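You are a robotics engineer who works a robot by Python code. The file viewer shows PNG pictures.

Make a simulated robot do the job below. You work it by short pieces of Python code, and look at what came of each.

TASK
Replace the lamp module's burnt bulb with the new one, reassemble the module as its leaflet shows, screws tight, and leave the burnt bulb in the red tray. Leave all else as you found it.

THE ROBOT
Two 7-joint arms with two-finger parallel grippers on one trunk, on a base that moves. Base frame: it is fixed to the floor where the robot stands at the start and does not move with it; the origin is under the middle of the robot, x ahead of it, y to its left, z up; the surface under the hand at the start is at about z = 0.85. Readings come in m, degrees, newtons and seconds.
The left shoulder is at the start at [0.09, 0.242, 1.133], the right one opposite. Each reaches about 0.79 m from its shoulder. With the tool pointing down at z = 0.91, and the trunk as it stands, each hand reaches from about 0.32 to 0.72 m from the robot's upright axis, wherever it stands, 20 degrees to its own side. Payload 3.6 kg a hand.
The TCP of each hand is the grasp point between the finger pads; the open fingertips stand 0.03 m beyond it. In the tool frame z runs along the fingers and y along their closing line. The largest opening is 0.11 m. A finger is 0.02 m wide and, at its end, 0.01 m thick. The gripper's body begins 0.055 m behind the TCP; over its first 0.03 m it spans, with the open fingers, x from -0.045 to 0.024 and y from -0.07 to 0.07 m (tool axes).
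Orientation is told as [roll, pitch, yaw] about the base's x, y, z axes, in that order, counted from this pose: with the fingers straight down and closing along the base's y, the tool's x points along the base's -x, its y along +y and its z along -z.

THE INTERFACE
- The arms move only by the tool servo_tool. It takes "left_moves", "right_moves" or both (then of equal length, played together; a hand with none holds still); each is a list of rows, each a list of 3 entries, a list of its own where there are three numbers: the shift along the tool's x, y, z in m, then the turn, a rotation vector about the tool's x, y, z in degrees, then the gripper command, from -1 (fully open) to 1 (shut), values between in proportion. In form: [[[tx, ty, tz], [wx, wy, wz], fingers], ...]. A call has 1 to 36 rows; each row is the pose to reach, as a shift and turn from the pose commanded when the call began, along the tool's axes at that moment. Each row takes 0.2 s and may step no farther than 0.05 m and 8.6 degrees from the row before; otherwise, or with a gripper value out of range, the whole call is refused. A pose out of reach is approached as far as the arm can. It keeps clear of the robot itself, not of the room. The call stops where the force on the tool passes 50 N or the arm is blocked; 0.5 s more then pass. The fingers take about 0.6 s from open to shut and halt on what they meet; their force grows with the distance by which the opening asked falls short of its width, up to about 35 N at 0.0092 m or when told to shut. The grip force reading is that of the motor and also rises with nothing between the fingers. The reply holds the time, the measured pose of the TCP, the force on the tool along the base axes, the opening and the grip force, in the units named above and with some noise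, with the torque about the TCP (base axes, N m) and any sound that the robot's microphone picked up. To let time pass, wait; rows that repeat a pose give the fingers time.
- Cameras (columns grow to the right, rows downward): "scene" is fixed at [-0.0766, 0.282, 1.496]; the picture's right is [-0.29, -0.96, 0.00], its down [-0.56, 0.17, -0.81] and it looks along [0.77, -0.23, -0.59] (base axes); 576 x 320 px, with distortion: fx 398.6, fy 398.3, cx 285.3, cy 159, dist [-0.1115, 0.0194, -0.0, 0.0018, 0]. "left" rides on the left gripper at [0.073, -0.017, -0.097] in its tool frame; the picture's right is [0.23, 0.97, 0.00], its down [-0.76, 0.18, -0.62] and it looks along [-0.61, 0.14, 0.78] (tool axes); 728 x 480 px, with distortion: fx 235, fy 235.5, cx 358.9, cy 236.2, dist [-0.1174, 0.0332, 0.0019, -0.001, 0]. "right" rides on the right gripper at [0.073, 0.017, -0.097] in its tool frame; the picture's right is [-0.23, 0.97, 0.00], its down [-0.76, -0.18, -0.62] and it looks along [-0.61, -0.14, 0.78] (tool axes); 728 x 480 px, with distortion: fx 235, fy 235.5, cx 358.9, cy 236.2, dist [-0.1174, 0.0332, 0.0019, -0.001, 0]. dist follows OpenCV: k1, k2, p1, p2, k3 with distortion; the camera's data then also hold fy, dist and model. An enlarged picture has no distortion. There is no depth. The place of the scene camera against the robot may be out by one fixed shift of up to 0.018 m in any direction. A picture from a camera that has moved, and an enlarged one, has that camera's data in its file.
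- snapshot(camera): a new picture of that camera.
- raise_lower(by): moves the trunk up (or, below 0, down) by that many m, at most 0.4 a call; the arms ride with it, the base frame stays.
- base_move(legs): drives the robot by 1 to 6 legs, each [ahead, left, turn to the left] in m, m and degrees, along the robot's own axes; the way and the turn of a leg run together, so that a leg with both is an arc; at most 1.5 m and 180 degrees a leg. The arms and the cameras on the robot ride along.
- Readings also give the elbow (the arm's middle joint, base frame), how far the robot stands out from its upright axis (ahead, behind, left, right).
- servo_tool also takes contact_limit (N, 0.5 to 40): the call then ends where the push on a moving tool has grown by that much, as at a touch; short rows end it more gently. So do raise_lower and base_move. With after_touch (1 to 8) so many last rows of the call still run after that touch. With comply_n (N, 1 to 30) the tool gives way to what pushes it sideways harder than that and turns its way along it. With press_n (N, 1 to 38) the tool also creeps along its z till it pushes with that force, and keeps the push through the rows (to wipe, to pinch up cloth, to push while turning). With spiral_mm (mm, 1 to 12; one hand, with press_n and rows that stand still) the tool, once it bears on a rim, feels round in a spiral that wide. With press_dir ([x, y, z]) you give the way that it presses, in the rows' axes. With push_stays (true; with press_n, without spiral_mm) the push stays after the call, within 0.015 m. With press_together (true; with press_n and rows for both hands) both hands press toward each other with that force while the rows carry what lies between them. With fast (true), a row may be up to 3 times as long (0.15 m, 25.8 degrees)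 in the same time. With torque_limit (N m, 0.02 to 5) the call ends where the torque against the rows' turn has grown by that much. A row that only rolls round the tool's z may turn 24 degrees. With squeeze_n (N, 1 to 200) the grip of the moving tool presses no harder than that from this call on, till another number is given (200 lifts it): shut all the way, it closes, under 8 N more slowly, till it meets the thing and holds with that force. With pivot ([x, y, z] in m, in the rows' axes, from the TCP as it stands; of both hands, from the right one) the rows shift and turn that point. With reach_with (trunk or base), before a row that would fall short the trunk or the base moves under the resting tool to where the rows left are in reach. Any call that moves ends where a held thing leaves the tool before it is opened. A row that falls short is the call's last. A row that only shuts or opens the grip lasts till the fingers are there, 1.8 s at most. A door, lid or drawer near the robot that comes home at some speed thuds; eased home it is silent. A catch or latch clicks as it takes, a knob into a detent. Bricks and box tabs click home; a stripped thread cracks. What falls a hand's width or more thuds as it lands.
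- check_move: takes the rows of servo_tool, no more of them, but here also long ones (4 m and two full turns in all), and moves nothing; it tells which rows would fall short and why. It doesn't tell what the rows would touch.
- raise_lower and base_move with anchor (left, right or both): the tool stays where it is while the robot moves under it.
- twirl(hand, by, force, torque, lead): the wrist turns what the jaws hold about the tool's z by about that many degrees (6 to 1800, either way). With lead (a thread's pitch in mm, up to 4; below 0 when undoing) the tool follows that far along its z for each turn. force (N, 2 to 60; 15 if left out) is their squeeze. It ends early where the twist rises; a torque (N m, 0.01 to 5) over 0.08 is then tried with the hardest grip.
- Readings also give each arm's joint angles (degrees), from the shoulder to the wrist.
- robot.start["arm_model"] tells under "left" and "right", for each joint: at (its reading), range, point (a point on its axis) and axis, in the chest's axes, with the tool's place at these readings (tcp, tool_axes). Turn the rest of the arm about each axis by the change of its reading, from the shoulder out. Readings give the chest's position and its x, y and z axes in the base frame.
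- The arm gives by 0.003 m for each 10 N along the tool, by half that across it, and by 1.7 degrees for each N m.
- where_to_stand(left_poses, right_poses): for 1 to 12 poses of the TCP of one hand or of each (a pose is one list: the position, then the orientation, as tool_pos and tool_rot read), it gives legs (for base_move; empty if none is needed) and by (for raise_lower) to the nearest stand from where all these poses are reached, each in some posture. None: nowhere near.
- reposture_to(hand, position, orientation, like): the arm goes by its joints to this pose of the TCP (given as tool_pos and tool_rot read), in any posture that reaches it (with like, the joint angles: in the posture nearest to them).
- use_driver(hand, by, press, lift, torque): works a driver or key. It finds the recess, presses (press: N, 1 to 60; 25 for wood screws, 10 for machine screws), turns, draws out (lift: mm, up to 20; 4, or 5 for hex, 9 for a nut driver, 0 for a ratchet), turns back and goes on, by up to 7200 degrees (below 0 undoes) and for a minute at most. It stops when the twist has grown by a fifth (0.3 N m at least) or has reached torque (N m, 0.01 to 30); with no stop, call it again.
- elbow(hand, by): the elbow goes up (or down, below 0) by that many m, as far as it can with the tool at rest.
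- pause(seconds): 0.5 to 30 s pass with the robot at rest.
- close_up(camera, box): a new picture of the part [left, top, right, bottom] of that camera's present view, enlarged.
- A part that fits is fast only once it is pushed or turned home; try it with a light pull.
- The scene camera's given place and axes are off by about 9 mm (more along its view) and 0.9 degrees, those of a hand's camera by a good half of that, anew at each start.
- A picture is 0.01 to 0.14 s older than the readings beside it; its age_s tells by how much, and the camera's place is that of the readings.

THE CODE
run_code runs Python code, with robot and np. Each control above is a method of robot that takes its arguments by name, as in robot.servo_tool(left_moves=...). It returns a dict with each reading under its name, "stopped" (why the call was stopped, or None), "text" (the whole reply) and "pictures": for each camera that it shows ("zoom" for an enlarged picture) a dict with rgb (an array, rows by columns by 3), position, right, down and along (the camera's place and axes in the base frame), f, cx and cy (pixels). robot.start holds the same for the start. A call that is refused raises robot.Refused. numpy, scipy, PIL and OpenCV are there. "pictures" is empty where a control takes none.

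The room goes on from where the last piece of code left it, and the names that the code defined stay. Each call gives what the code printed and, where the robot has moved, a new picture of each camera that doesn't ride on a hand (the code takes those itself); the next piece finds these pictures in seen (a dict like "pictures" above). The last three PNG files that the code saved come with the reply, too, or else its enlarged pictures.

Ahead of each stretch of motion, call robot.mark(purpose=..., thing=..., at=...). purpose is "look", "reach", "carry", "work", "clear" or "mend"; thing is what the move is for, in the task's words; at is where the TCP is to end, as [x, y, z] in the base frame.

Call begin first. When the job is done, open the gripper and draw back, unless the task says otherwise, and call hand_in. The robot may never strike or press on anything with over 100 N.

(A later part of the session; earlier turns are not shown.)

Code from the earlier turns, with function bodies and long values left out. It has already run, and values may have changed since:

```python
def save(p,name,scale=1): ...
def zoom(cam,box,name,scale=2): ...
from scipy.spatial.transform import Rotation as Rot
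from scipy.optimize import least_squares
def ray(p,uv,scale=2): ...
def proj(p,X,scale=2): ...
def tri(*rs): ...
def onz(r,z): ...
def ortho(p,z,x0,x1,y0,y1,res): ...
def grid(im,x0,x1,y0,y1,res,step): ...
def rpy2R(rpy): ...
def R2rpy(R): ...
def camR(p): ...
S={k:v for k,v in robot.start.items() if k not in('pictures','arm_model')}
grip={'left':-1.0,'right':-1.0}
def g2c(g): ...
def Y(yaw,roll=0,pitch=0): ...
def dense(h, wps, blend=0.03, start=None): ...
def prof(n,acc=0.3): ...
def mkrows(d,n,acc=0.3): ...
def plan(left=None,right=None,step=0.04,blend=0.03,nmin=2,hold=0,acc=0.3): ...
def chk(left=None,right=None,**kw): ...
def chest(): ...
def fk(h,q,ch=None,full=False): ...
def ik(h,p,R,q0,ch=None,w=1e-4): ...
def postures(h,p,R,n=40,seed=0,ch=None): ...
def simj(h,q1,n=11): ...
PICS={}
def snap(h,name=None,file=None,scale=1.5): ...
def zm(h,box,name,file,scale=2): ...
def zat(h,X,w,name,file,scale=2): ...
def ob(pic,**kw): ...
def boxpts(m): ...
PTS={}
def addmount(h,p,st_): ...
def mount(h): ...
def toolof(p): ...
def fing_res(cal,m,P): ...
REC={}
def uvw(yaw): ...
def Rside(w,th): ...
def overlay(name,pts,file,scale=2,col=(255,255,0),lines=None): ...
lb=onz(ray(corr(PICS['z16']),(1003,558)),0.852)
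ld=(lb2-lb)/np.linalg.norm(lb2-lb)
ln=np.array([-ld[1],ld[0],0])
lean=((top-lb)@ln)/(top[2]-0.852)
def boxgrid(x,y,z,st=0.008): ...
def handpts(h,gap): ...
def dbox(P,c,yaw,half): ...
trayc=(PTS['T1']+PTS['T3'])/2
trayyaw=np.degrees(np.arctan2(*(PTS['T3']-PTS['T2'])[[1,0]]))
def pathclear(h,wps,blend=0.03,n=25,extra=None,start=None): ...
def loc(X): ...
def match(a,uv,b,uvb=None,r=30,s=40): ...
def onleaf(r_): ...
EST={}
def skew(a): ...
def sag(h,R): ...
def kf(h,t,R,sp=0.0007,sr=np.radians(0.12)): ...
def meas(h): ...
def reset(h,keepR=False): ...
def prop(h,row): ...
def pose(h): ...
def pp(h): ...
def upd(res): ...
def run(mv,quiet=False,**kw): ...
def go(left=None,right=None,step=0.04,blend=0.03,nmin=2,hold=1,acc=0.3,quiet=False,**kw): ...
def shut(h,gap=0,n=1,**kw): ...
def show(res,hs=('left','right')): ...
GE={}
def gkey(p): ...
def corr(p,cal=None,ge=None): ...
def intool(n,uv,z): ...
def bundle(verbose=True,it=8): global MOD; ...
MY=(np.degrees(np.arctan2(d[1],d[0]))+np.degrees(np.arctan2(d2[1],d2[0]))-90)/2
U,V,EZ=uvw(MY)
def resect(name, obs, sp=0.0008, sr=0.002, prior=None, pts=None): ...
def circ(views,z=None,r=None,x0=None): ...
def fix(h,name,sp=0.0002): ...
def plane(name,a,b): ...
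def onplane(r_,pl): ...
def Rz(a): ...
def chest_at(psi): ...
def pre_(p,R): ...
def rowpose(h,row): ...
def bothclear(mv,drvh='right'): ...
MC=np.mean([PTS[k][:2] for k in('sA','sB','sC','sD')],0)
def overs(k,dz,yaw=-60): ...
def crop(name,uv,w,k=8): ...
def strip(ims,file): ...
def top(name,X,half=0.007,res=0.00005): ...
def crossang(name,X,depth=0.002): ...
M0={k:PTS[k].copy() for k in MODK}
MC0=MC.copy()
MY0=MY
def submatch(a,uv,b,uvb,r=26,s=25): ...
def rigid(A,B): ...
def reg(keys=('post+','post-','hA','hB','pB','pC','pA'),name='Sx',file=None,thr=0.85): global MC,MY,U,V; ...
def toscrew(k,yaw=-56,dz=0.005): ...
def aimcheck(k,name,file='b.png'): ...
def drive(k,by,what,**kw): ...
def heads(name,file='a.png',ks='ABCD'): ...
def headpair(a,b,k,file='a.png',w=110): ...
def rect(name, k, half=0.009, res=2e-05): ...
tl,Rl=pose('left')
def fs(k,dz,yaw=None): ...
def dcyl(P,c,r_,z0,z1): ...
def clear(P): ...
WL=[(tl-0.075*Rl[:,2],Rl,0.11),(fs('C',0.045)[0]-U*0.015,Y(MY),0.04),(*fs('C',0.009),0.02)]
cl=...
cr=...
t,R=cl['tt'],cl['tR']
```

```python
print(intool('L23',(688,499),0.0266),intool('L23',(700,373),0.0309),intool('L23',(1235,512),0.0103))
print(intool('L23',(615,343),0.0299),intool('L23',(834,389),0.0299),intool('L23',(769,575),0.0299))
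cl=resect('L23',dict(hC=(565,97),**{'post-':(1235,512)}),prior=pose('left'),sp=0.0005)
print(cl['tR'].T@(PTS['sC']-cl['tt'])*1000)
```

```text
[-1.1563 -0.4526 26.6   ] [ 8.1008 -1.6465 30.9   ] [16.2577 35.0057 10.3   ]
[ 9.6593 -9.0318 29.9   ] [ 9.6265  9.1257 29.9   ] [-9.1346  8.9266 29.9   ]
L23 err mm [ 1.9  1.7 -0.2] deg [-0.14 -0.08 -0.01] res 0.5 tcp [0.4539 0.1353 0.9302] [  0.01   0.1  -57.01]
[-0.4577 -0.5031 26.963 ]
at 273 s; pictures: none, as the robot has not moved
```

```python
t,R=pose('left')
go(left=[(t+R@[-0.0008,-0.00045,0],R,0.012)],quiet=True,hold=0)
def twirl(by,what,**kw):
    robot.mark(purpose='work',thing=what,at=pose('left')[0].tolist())
    res=upd(robot.twirl(hand='left',by=by,**kw)); show(res,['left']); reset('left'); grip['left']=1.0 if S['left_grip_force']>3 else g2c(S['left_finger_gap']); return res
twirl(-720,'screw C, spun out with the fingers',lead=-0.7,force=15,torque=0.2)
zat('left',PTS['sC'],200,'L24','a.png')
zat('scene',PTS['sC']+[0,0,0.01],96,'S26','c.png'); reg()
```

```text
t 328.5 stopped: the grip shut on nothing
left pos [0.4527, 0.1337, 0.9362] rot [0.1, 0.5, -55.9] F [0.0, 0.6, 0.4] T [0.0, -0.04, 0.03] gap 0.0006 gf 0.1 q [107, 12, -98, 94, 126, -101, 40]
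  | fingers rolled: -720.0
  | strokes: 6
  | stopped: the grip shut on nothing
module shift mm [-1.24  2.42] turn 1.31 ['post-', 'hB', 'pB', 'pC'] res 0.76
at 329 s; pictures: scene, a.png, c.png
```

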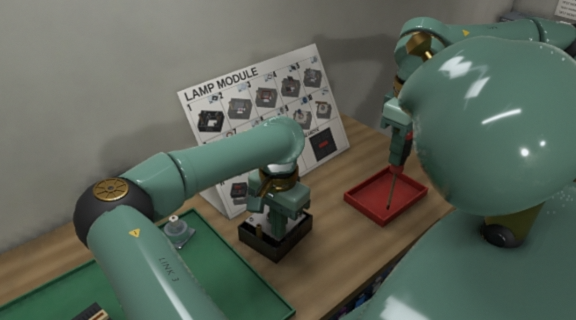

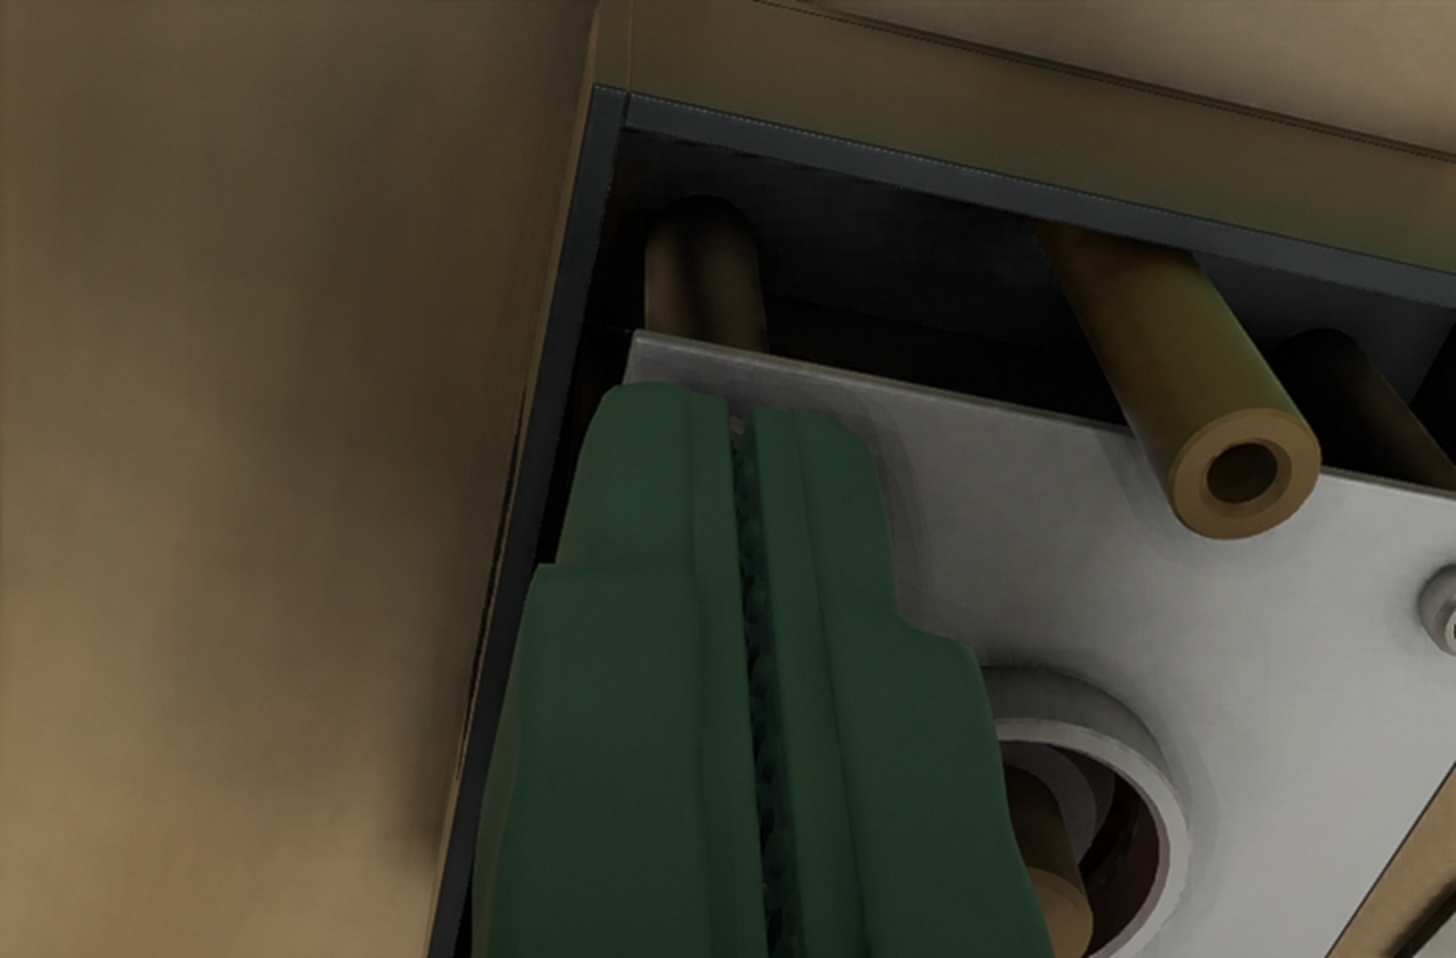

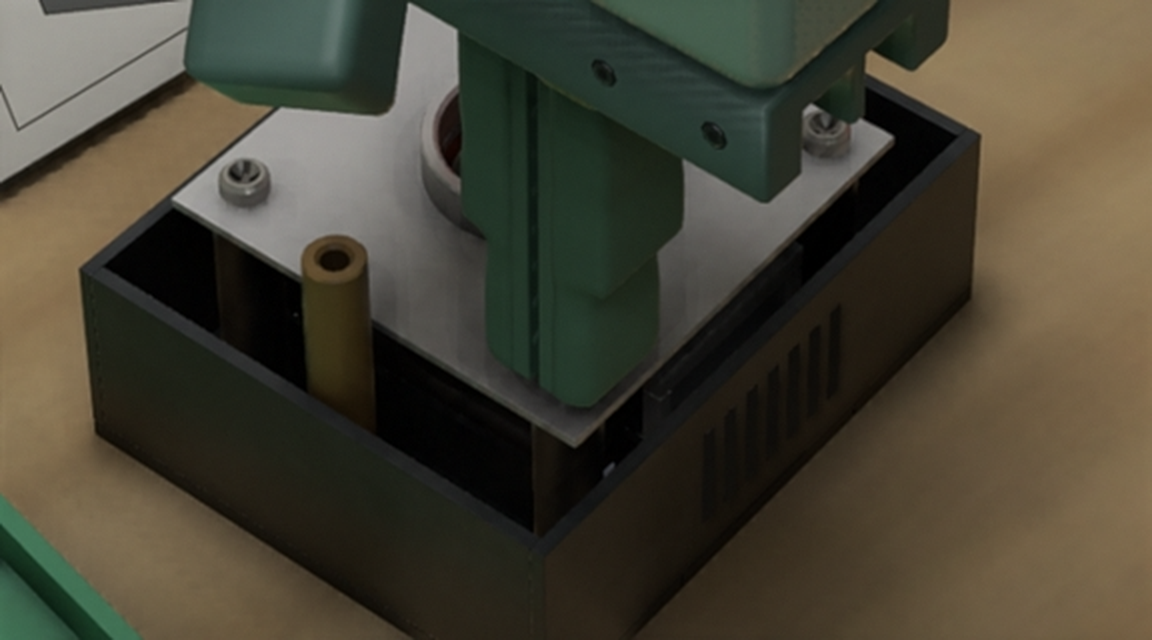

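```python
robot.mark(purpose='mend',thing='screw C, grip lost',at=pose('left')[0].tolist())
shut('left',0.018)
zat('left',PTS['sC'],300,'L25','a.png')
zat('right',np.r_[MC,0.90],180,'R27','b.png')
zat('scene',PTS['sC']+[0,0,0.01],96,'S27','c.png')
```

```text
t 329.2 stopped: None
left pos [0.4526, 0.1332, 0.9361] rot [0.1, 0.5, -55.9] F [0.09, -0.08, 0.04] T [0.0, 0.05, -0.01] gap 0.0183 gf 0.0 q [107, 11, -98, 94, 126, -101, 40]
left est [0.4526 0.1341 0.9362] [  0.08   0.55 -55.99] sd [0.5 0.5 0.5]
at 329 s; pictures: scene, a.png, b.png, c.png
```

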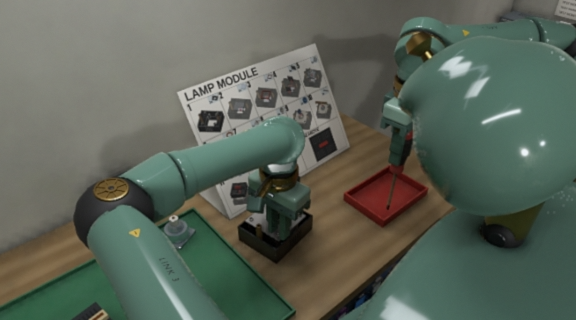

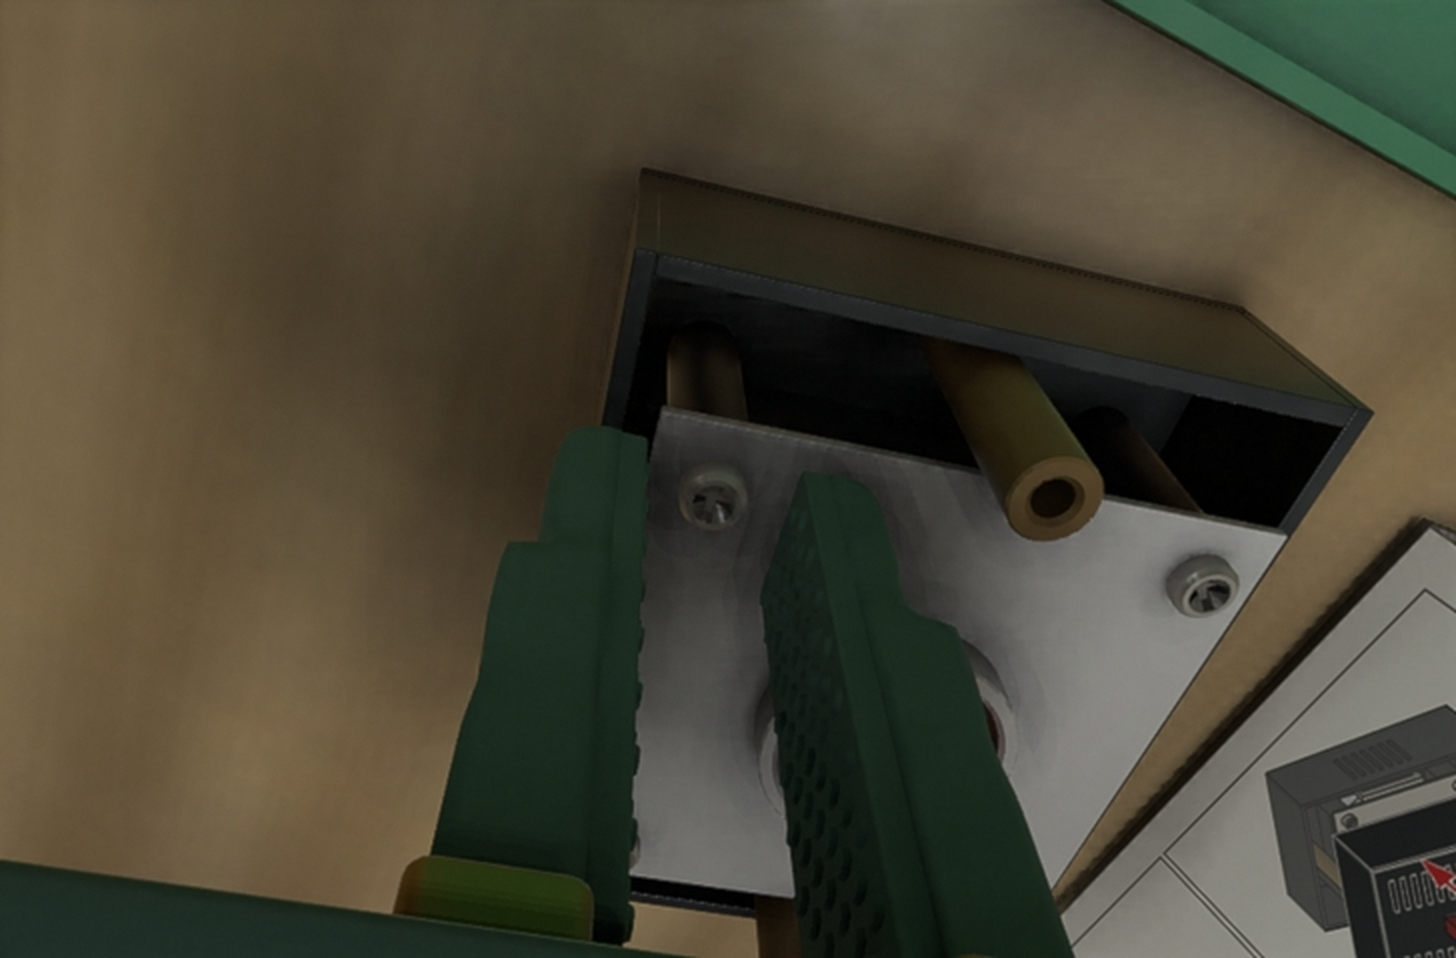

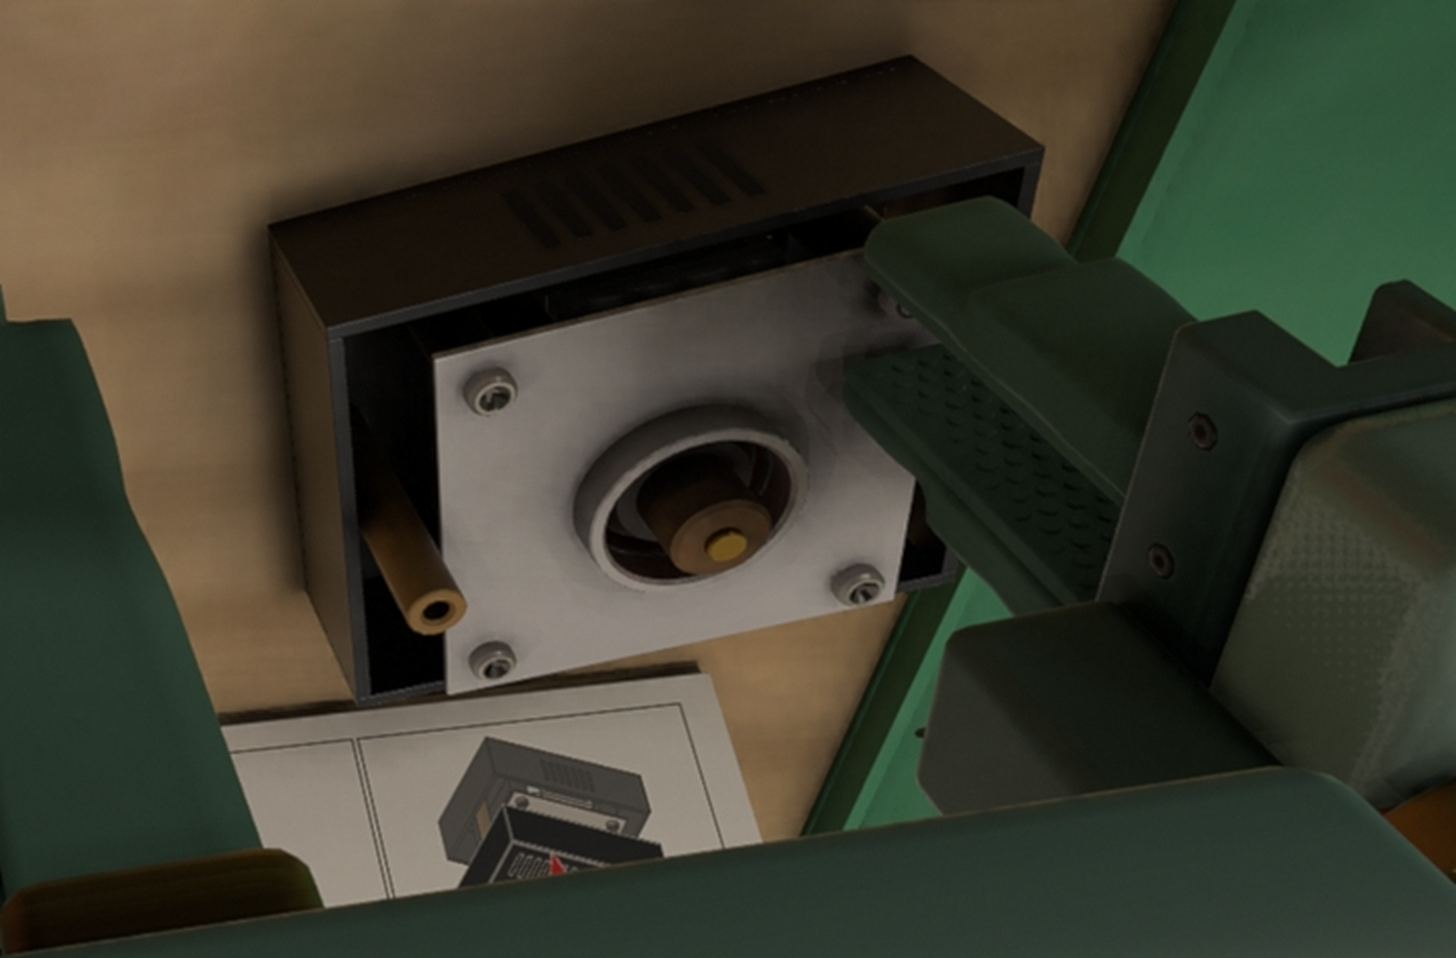

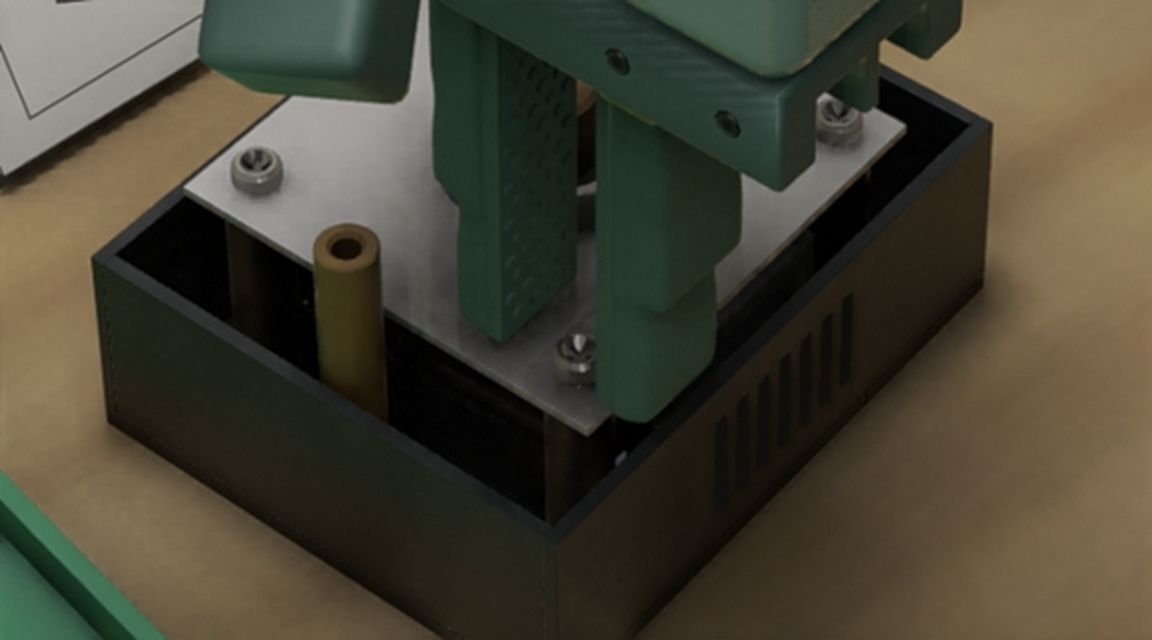

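```python
def setmod(x):
    global MC,MY,U,V
    Rm=Rz(np.degrees(x[2]))
    for k in M0: PTS[k]=Rm@(M0[k]-np.r_[MC0,0])+np.r_[MC0+x[:2],0]
    MC=MC0+x[:2]; MY=MY0+np.degrees(x[2]); U,V,_=uvw(MY)
def regpts(views,sp=0.0007):
    names=list(views); hs=[n for n in names if PICS[n]['cam']!='scene']; g0={}
    for n in hs:
        t,R=toolof(PICS[n]); pr=pose(PICS[n]['cam']); g0[n]=np.r_[pr[0]-t,Rot.from_matrix(pr[1]@R.T).as_rotvec()]
    xm=np.r_[MC-MC0,np.radians(MY-MY0)]
    def f(x):
        setmod(x[:3]); r_=[]; ge={gkey(PICS[n]):x[3+6*i:9+6*i] for i,n in enumerate(hs)}
        for n in names:
            c=corr(PICS[n],None,ge); X=np.array([PTS[k] for k in views[n]]); uv=np.array(list(views[n].values()),float); mpp=((X-c['position'])@c['along'])[:,None]/(2*c['f'])
            r_.append(((proj(c,X)-uv)*mpp/np.hypot(1.5*mpp,0.00015)).ravel())
        for i,n in enumerate(hs): r_.append((x[3+6*i:9+6*i]-g0[n])/([sp]*3+[0.002]*3))
        r_.append((x[:3]-xm)/[0.003,0.003,0.03])
        return np.concatenate(r_)
    s=least_squares(f,np.r_[xm,np.concatenate([g0[n] for n in hs]+[[]])],x_scale=0.001,loss='soft_l1',f_scale=2); f(s.x)
    for i,n in enumerate(hs): GE[gkey(PICS[n])]=s.x[3+6*i:9+6*i]
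    print('module shift',(s.x[:2]*1000).round(2),'turn',round(np.degrees(s.x[2]),2),'max res',np.abs(s.fun).max().round(1))
    for n in hs: fix(PICS[n]['cam'],n)
regpts({'S27':{'hD':(92,257),'hB':(993,121),'hC':(553,540),'pC':(588,432),'pD':(184,189),'pB':(906,127),'post-':(347,245)},
 'L25':{'hC':(637,250),'hD':(1374,412),'pC':(662,407),'pD':(1288,536),'post-':(1054,498),'LF':(1425,590)},
 'R27':{'hC':(1045,148),'hB':(328,328),'hA':(359,706),'pB':(433,356),'pA':(447,695),'pD':(893,600),'post+':(436,611),'LF':(681,703)}})
X,e=tri(ray(corr(PICS['L25']),(712,510)),ray(corr(PICS['S27']),(578,348))); print('head',(X-PTS['sC'])*1000,e)
c=corr(PICS['L25']); print(c['tR'].T@(X-c['tt'])*1000, c['tR'].T@(PTS['sC']-c['tt'])*1000)
```

```text
module shift [-1.06  2.23] turn 1.14 max res 2.1
left est [0.4534 0.1339 0.9367] [  0.07   0.54 -55.99] sd [0.19 0.19 0.19]
right est [ 0.4402 -0.0996  1.077 ] [-0.09 -0.22 30.21] sd [0.19 0.19 0.19]
head [ 0.5611 -0.735   1.5016] [np.float64(0.5), np.float64(0.5)]
[ 0.9938  0.7674 31.9313] [ 1.9027  0.7115 33.4414]
at 329 s; pictures: none, as the robot has not moved
```

```python
def roll(h,ang,gap,pre=None,hold=2,quiet=True,**kw):
    # pure roll about the tool's z (deg, + is clockwise from above); pre: gap set in a first row
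    n=int(np.ceil(abs(ang)/23.9/0.85)); us=prof(n,0.12)
    while np.max(np.diff(np.r_[0,us]))*abs(ang)>23.95: n+=1; us=prof(n,0.12)
    c=g2c(gap); rows=[] if pre is None else [[[0,0,0],[0,0,0],c]]
    rows+=[[[0,0,0],[0,0,float(u*ang)],c] for u in us]; rows+=[rows[-1]]*hold
    e=EST[h]; P0=e['P'].copy(); res=upd(robot.servo_tool(**{h+'_moves':rows},**kw)); grip[h]=c
    if res['stopped']: print('STOP',res['stopped']); reset(h)
    else: e['R']=e['R']@Rot.from_rotvec([0,0,np.radians(ang)]).as_matrix()
    extra=[l_ for l_ in res['text'].split('\n') if l_.startswith('heard')]
    print('roll',ang,'t',res['time'],'pos',res[h+'_tool_pos'],'yaw',res[h+'_tool_rot'],'F',res.get(h+'_mean force'),'T',res[h+'_torque'],'gap',res[h+'_finger_gap'],'gf',res[h+'_grip_force'],'q7',res[h+'_joint angles'][6],extra)
    return res
sp_=PTS['sC']*[1,1,0]+[0.0003,-0.0004,0.9310]
robot.mark(purpose='work',thing='screw C, spun out with the fingers',at=sp_.tolist())
go(left=[(sp_,Y(-60),0.016)],step=0.02,hold=0,quiet=True,nmin=3)
roll('left',136,0.016,hold=0)
zat('left',PTS['sC'],160,'L26','a.png')
print(intool('L26',proj(corr(PICS['L26']),pose('left')[0]+[0,0,-0.0263])[0],0.0263))
```

```text
roll 136 t 332.1 pos [0.4529, 0.1354, 0.9322] yaw [0.2, 0.1, 163.5] F None T [-0.01, -0.01, -0.01] gap 0.0164 gf 0.1 q7 -86.9 []
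[ 2.6048  0.4444 26.3   ]
at 332 s; pictures: scene, a.png
```

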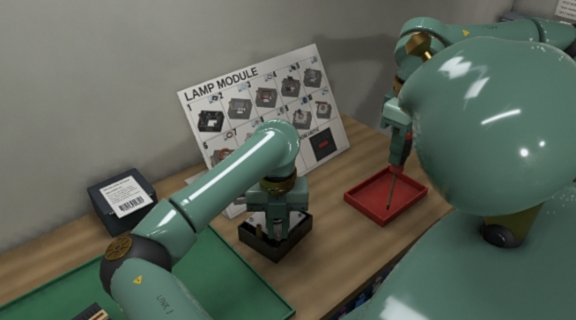

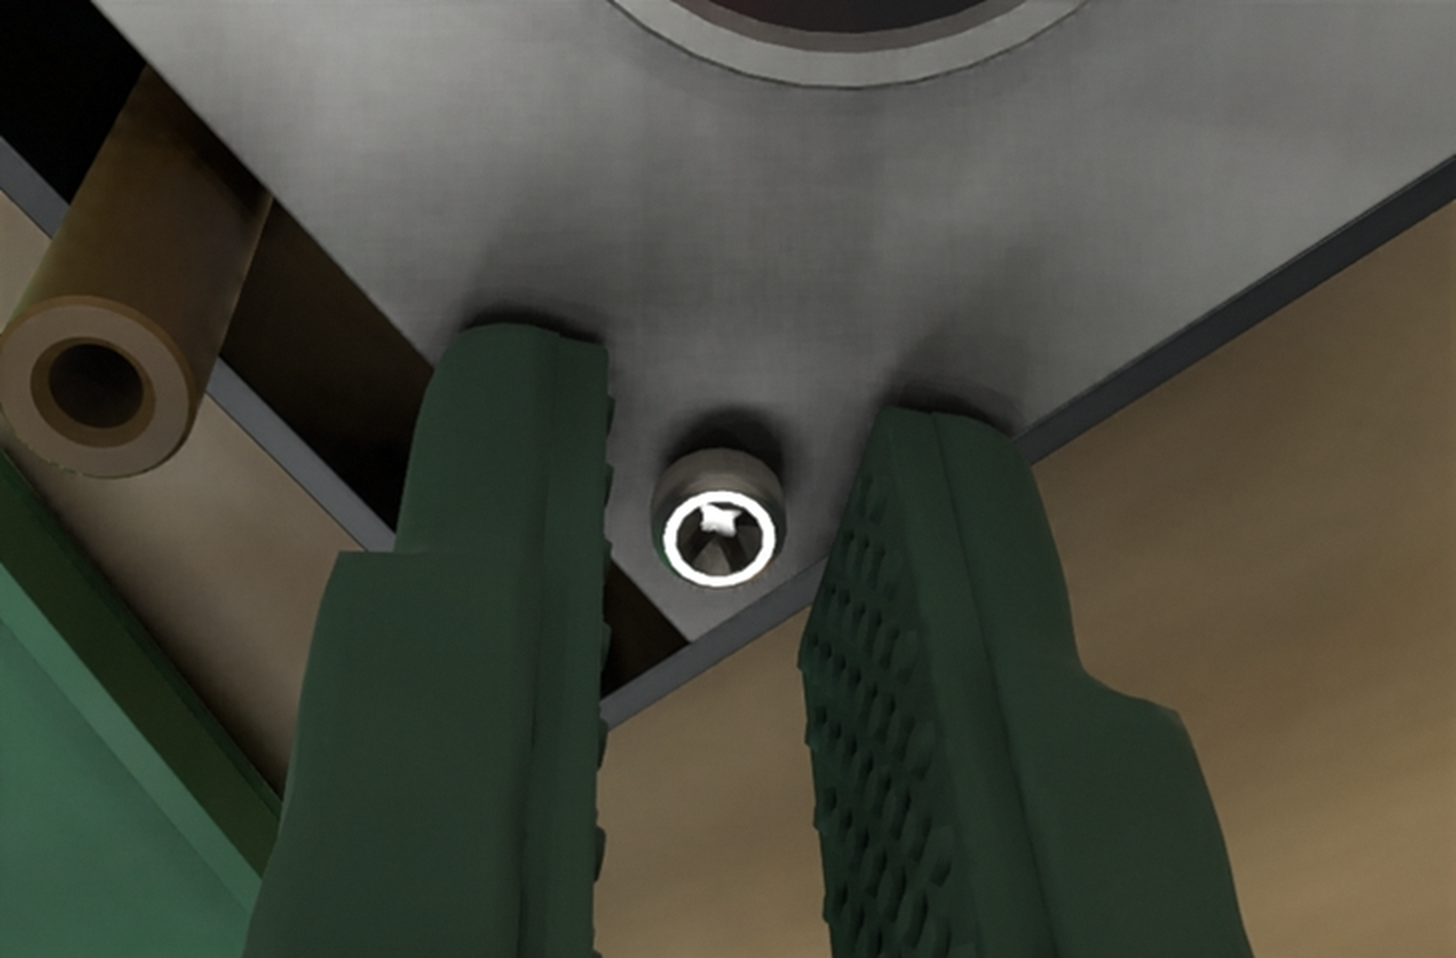

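```python
print(intool('L26',(719,539),0.0263))
roll('left',-240,0.004,pre=True,hold=3,squeeze_n=200)
zat('left',PTS['sC'],160,'L27','a.png')
zat('scene',PTS['sC']+[0,0,0.01],96,'S28','c.png')
```

```text
[-0.3216  0.6716 26.3   ]
roll -240 t 335.6 pos [0.4525, 0.1338, 0.9329] yaw [0.0, 0.1, 44.0] F [-1.44, -0.1, 1.71] T [0.02, 0.04, 0.01] gap 0.0083 gf 17.2 q7 127.4 []
at 336 s; pictures: scene, a.png, c.png
```

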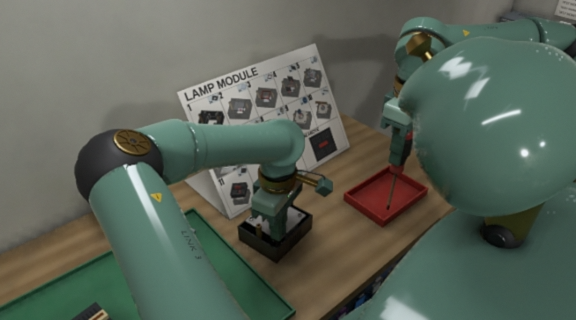

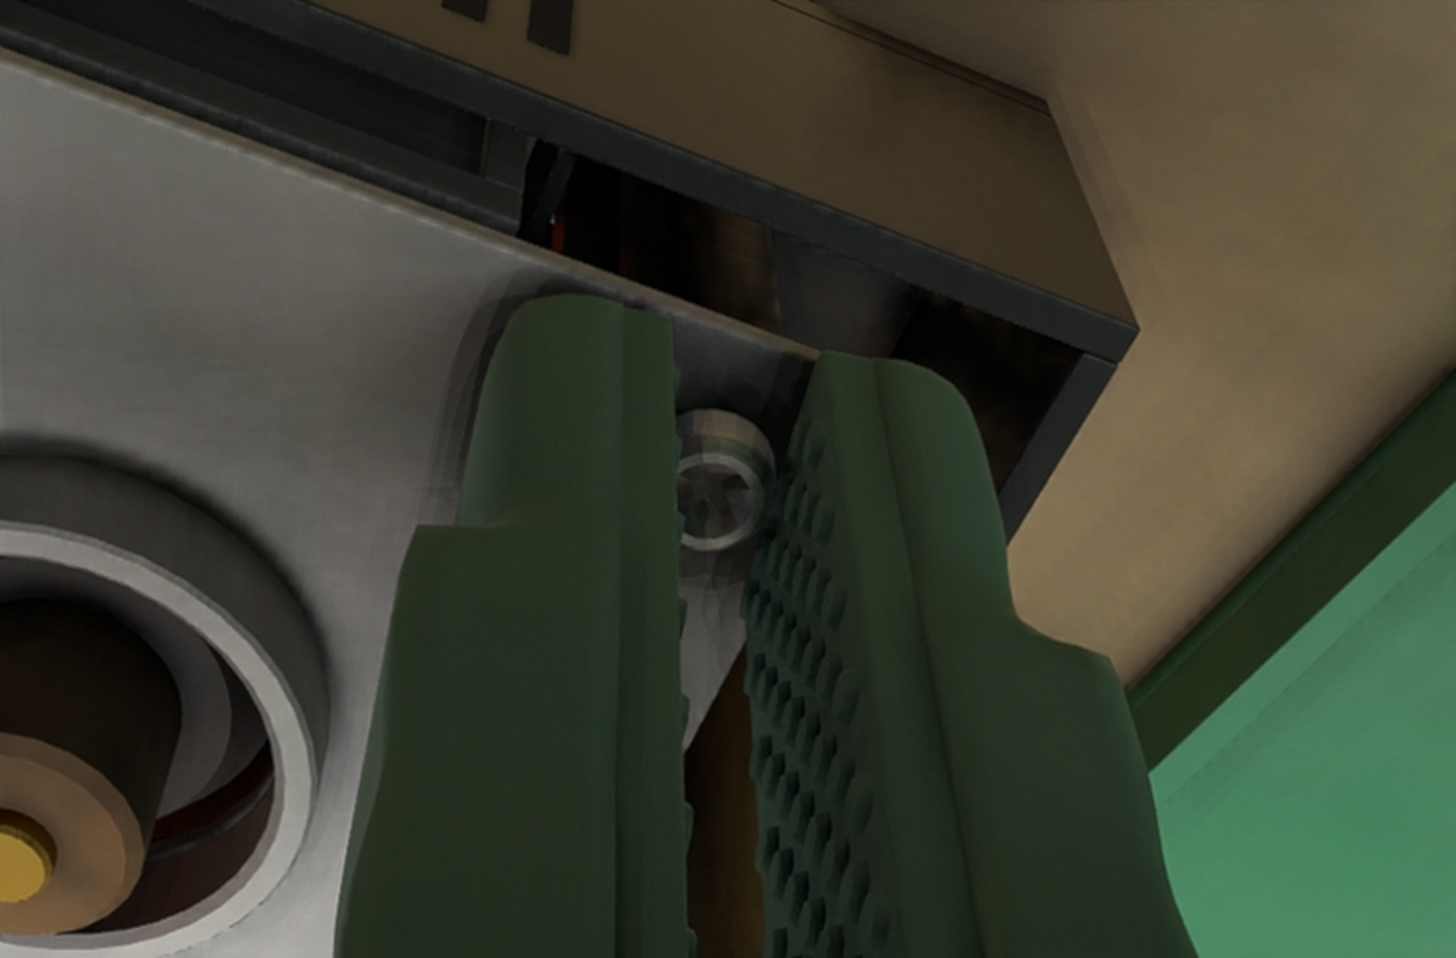

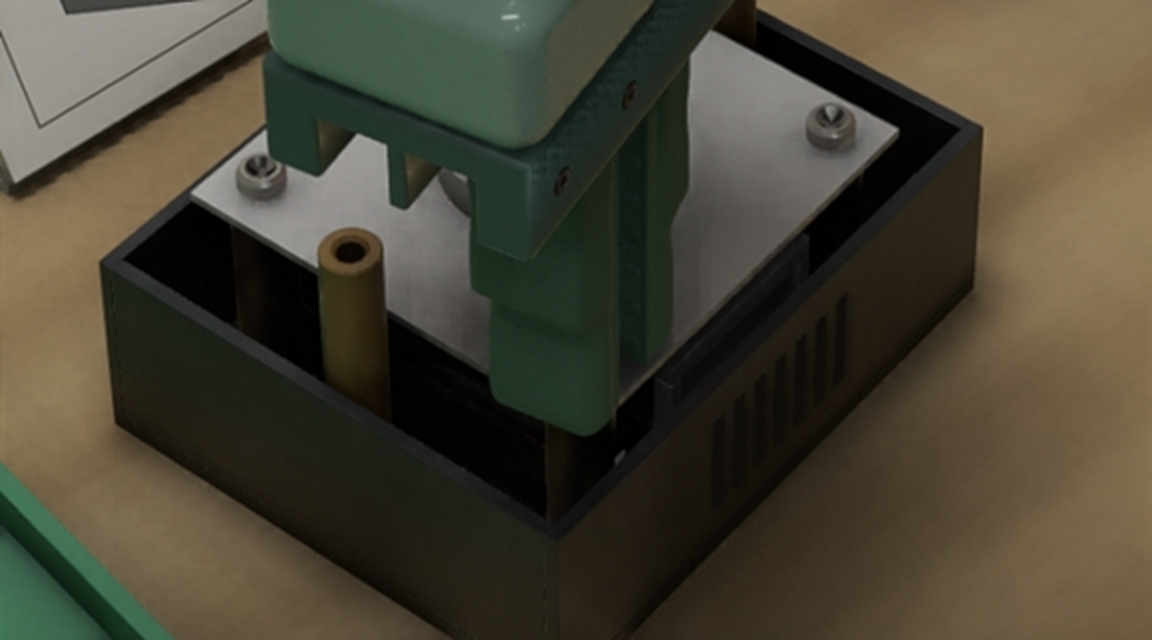

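```python
def roll(h,ang,gap,pre=None,hold=2,dz=0,**kw):
    n=int(np.ceil(abs(ang)/23.9)); us=prof(n,0.12)
    while np.max(np.diff(np.r_[0,us]))*abs(ang)>23.95: n+=1; us=prof(n,0.12)
    c=g2c(gap); rows=[] if pre is None else [[[0,0,0],[0,0,0],c]]
    if dz: rows+=[[[0,0,-dz],[0,0,0],c]]
    rows+=[[[0,0,-dz],[0,0,float(u*ang)],c] for u in us]; rows+=[rows[-1]]*hold
    e=EST[h]; res=upd(robot.servo_tool(**{h+'_moves':rows},**kw)); grip[h]=c
    if res['stopped']: print('STOP',res['stopped']); reset(h)
    else: e['p']=e['p']-e['R'][:,2]*dz; e['R']=e['R']@Rot.from_rotvec([0,0,np.radians(ang)]).as_matrix()
    extra=[l_ for l_ in res['text'].split('\n') if l_.startswith('heard')]
    if gap<0.008 or extra: print('roll',ang,'t',res['time'],'z',round(EST[h]['p'][2],4),'pos',res[h+'_tool_pos'],'yaw',res[h+'_tool_rot'][2],'F',res.get(h+'_mean force'),'T',res[h+'_torque'],'gap',res[h+'_finger_gap'],'gf',res[h+'_grip_force'],'q7',res[h+'_joint angles'][6],extra)
    return res
def unspin(nmax,first=False,stroke=240,pitch=0.0008,thr=0.7):
    for i in range(nmax):
        if not(first and i==0): roll('left',stroke,0.0145,pre=True,hold=0,dz=pitch*stroke/360)
        res=roll('left',-stroke,0.004,pre=True,hold=3,squeeze_n=200)
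        if res['stopped'] or res['left_finger_gap']<0.007 or res['left_mean force'][2]<thr: break
unspin(4)
zat('left',PTS['sC'],160,'L28','a.png')
zat('right',PTS['sC']+[0,0,0.005],122,'R28','b.png')
```

```text
roll -240 t 342.9 z 0.9317 pos [0.4526, 0.1358, 0.9328] yaw 43.9 F [-0.58, 0.01, 2.65] T [-0.02, 0.0, -0.05] gap 0.0078 gf 26.5 q7 127.3 []
roll -240 t 350.2 z 0.9323 pos [0.4532, 0.135, 0.9304] yaw 43.7 F [-0.16, 0.15, 1.47] T [0.01, 0.02, 0.03] gap 0.0082 gf 14.7 q7 127.6 []
roll -240 t 356.9 z 0.9328 pos [0.4529, 0.1355, 0.9341] yaw 44.0 F [0.24, -0.66, 0.14] T [0.02, 0.0, -0.01] gap 0.008 gf 17.0 q7 127.9 []
at 357 s; pictures: scene, a.png, b.png
```

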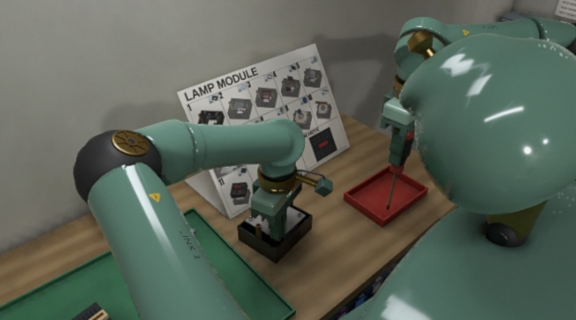

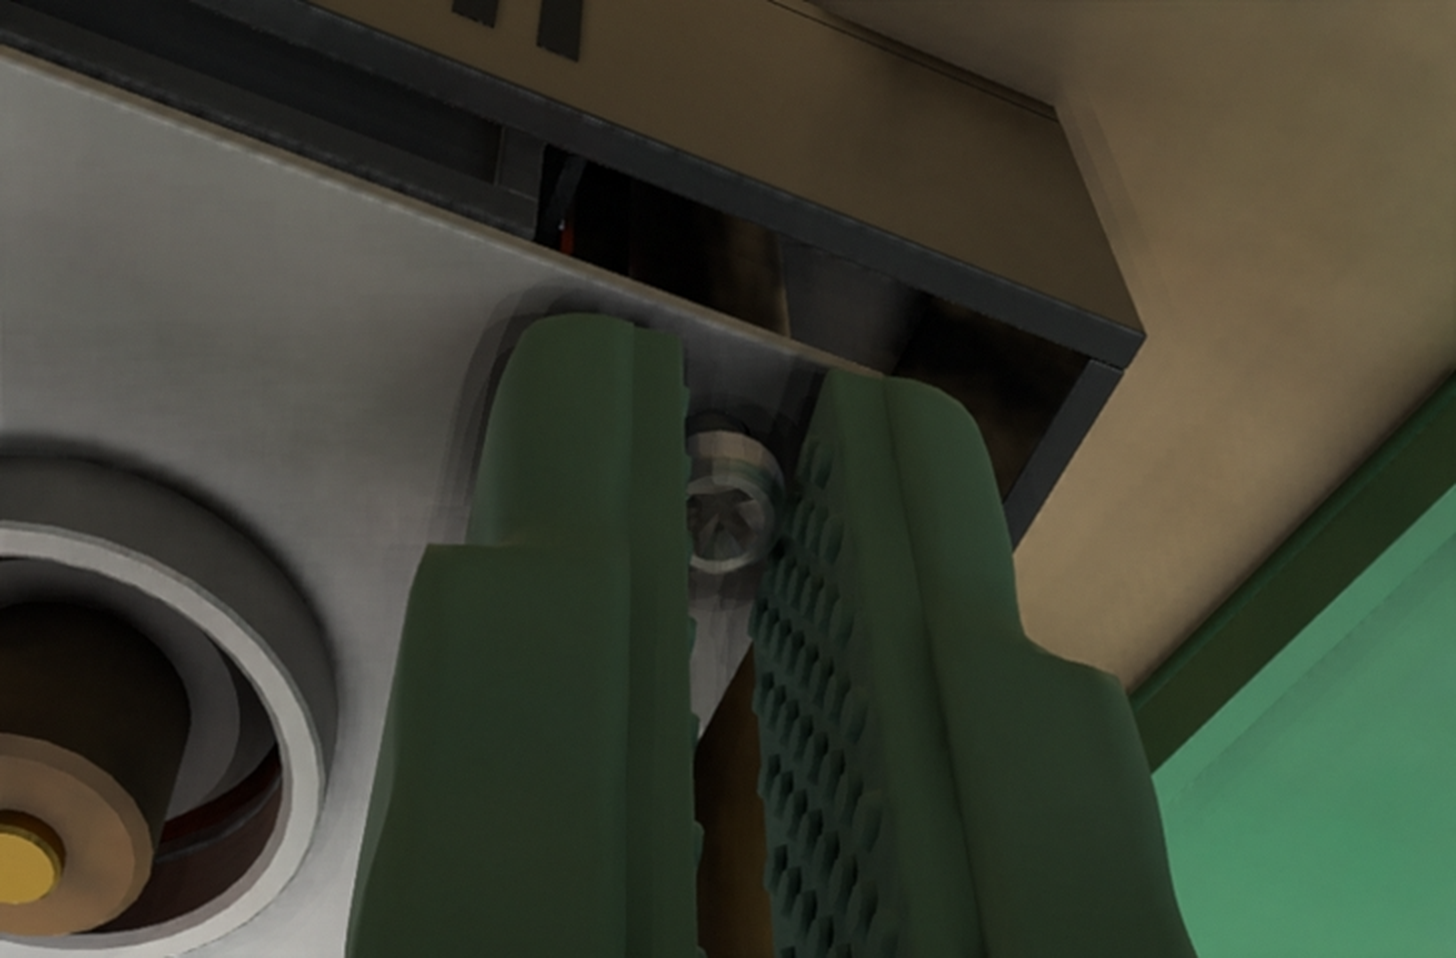

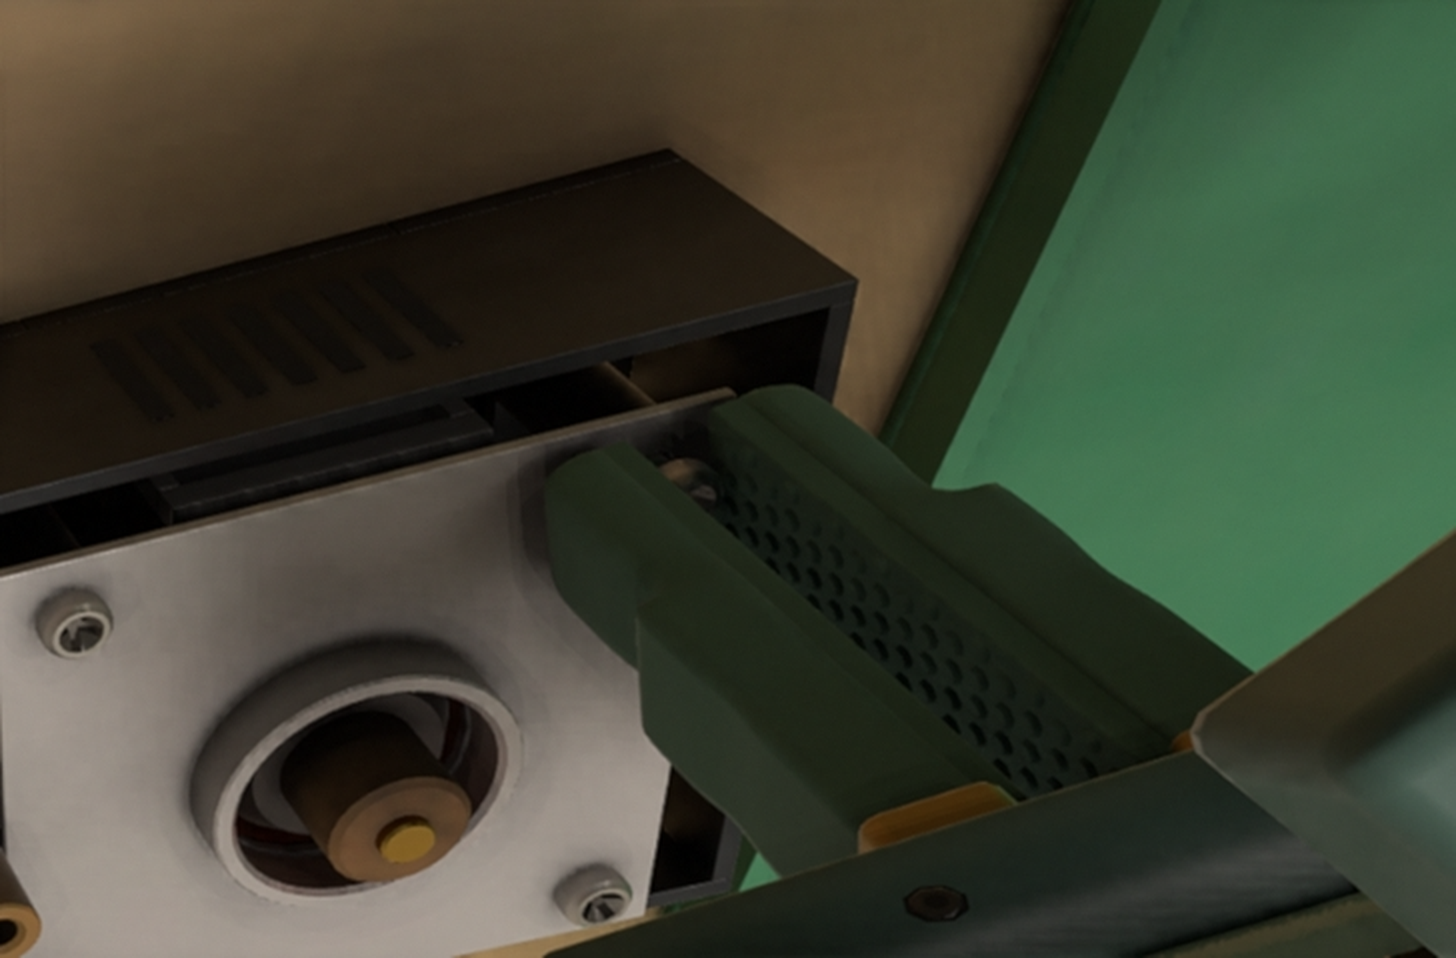

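```python
REC['screw_free']=pose('left'); t,R=pose('left')
robot.mark(purpose='carry',thing='screw C, to a holder tube',at=[0.2035,0.4707,0.895])
res=go(left=[(t+[0,0,0.0015],R)],step=0.003,hold=3)
if res['left_mean force'][2]>-0.8:
    res=go(left=[(t+[0,0,0.012],R)],step=0.005,hold=2)
zat('left',PTS['sC'],160,'L29','a.png')
zat('right',PTS['sC']+[0,0,0.005],122,'R29','b.png')
zat('scene',PTS['sC']+[0,0,0.01],96,'S29','c.png')
```

```text
t 358.0 stopped: None
left pos [0.4537, 0.1361, 0.9342] rot [0.1, -0.2, 44.0] F [-0.81, 0.28, -0.28] T [0.01, 0.02, 0.0] gap 0.008 gf 16.7 q [121, 7, -116, 94, 132, -80, 128]
  innov mm [ 0.7  0.4 -0.1] [ 1.3 -1.6 -1.2] deg [ 0.3  -0.14  0.01]
left est [0.4531 0.1356 0.9342] [ 0.01  0.   43.98] sd [0.19 0.19 0.19]
t 359.3 stopped: None
left pos [0.4523, 0.1365, 0.9451] rot [0.1, -0.3, 43.8] F [0.09, 0.16, -0.04] T [0.0, 0.03, 0.03] gap 0.008 gf 17.3 q [122, 8, -115, 94, 133, -81, 128]
  innov mm [-0.7  0.8  0.3] [ 0.1 -0.2 -0.7] deg [ 0.37 -0.21 -0.19]
left est [0.4529 0.1357 0.9448] [ 0.01 -0.01 43.94] sd [0.19 0.19 0.19]
at 359 s; pictures: scene, a.png, b.png, c.png
```

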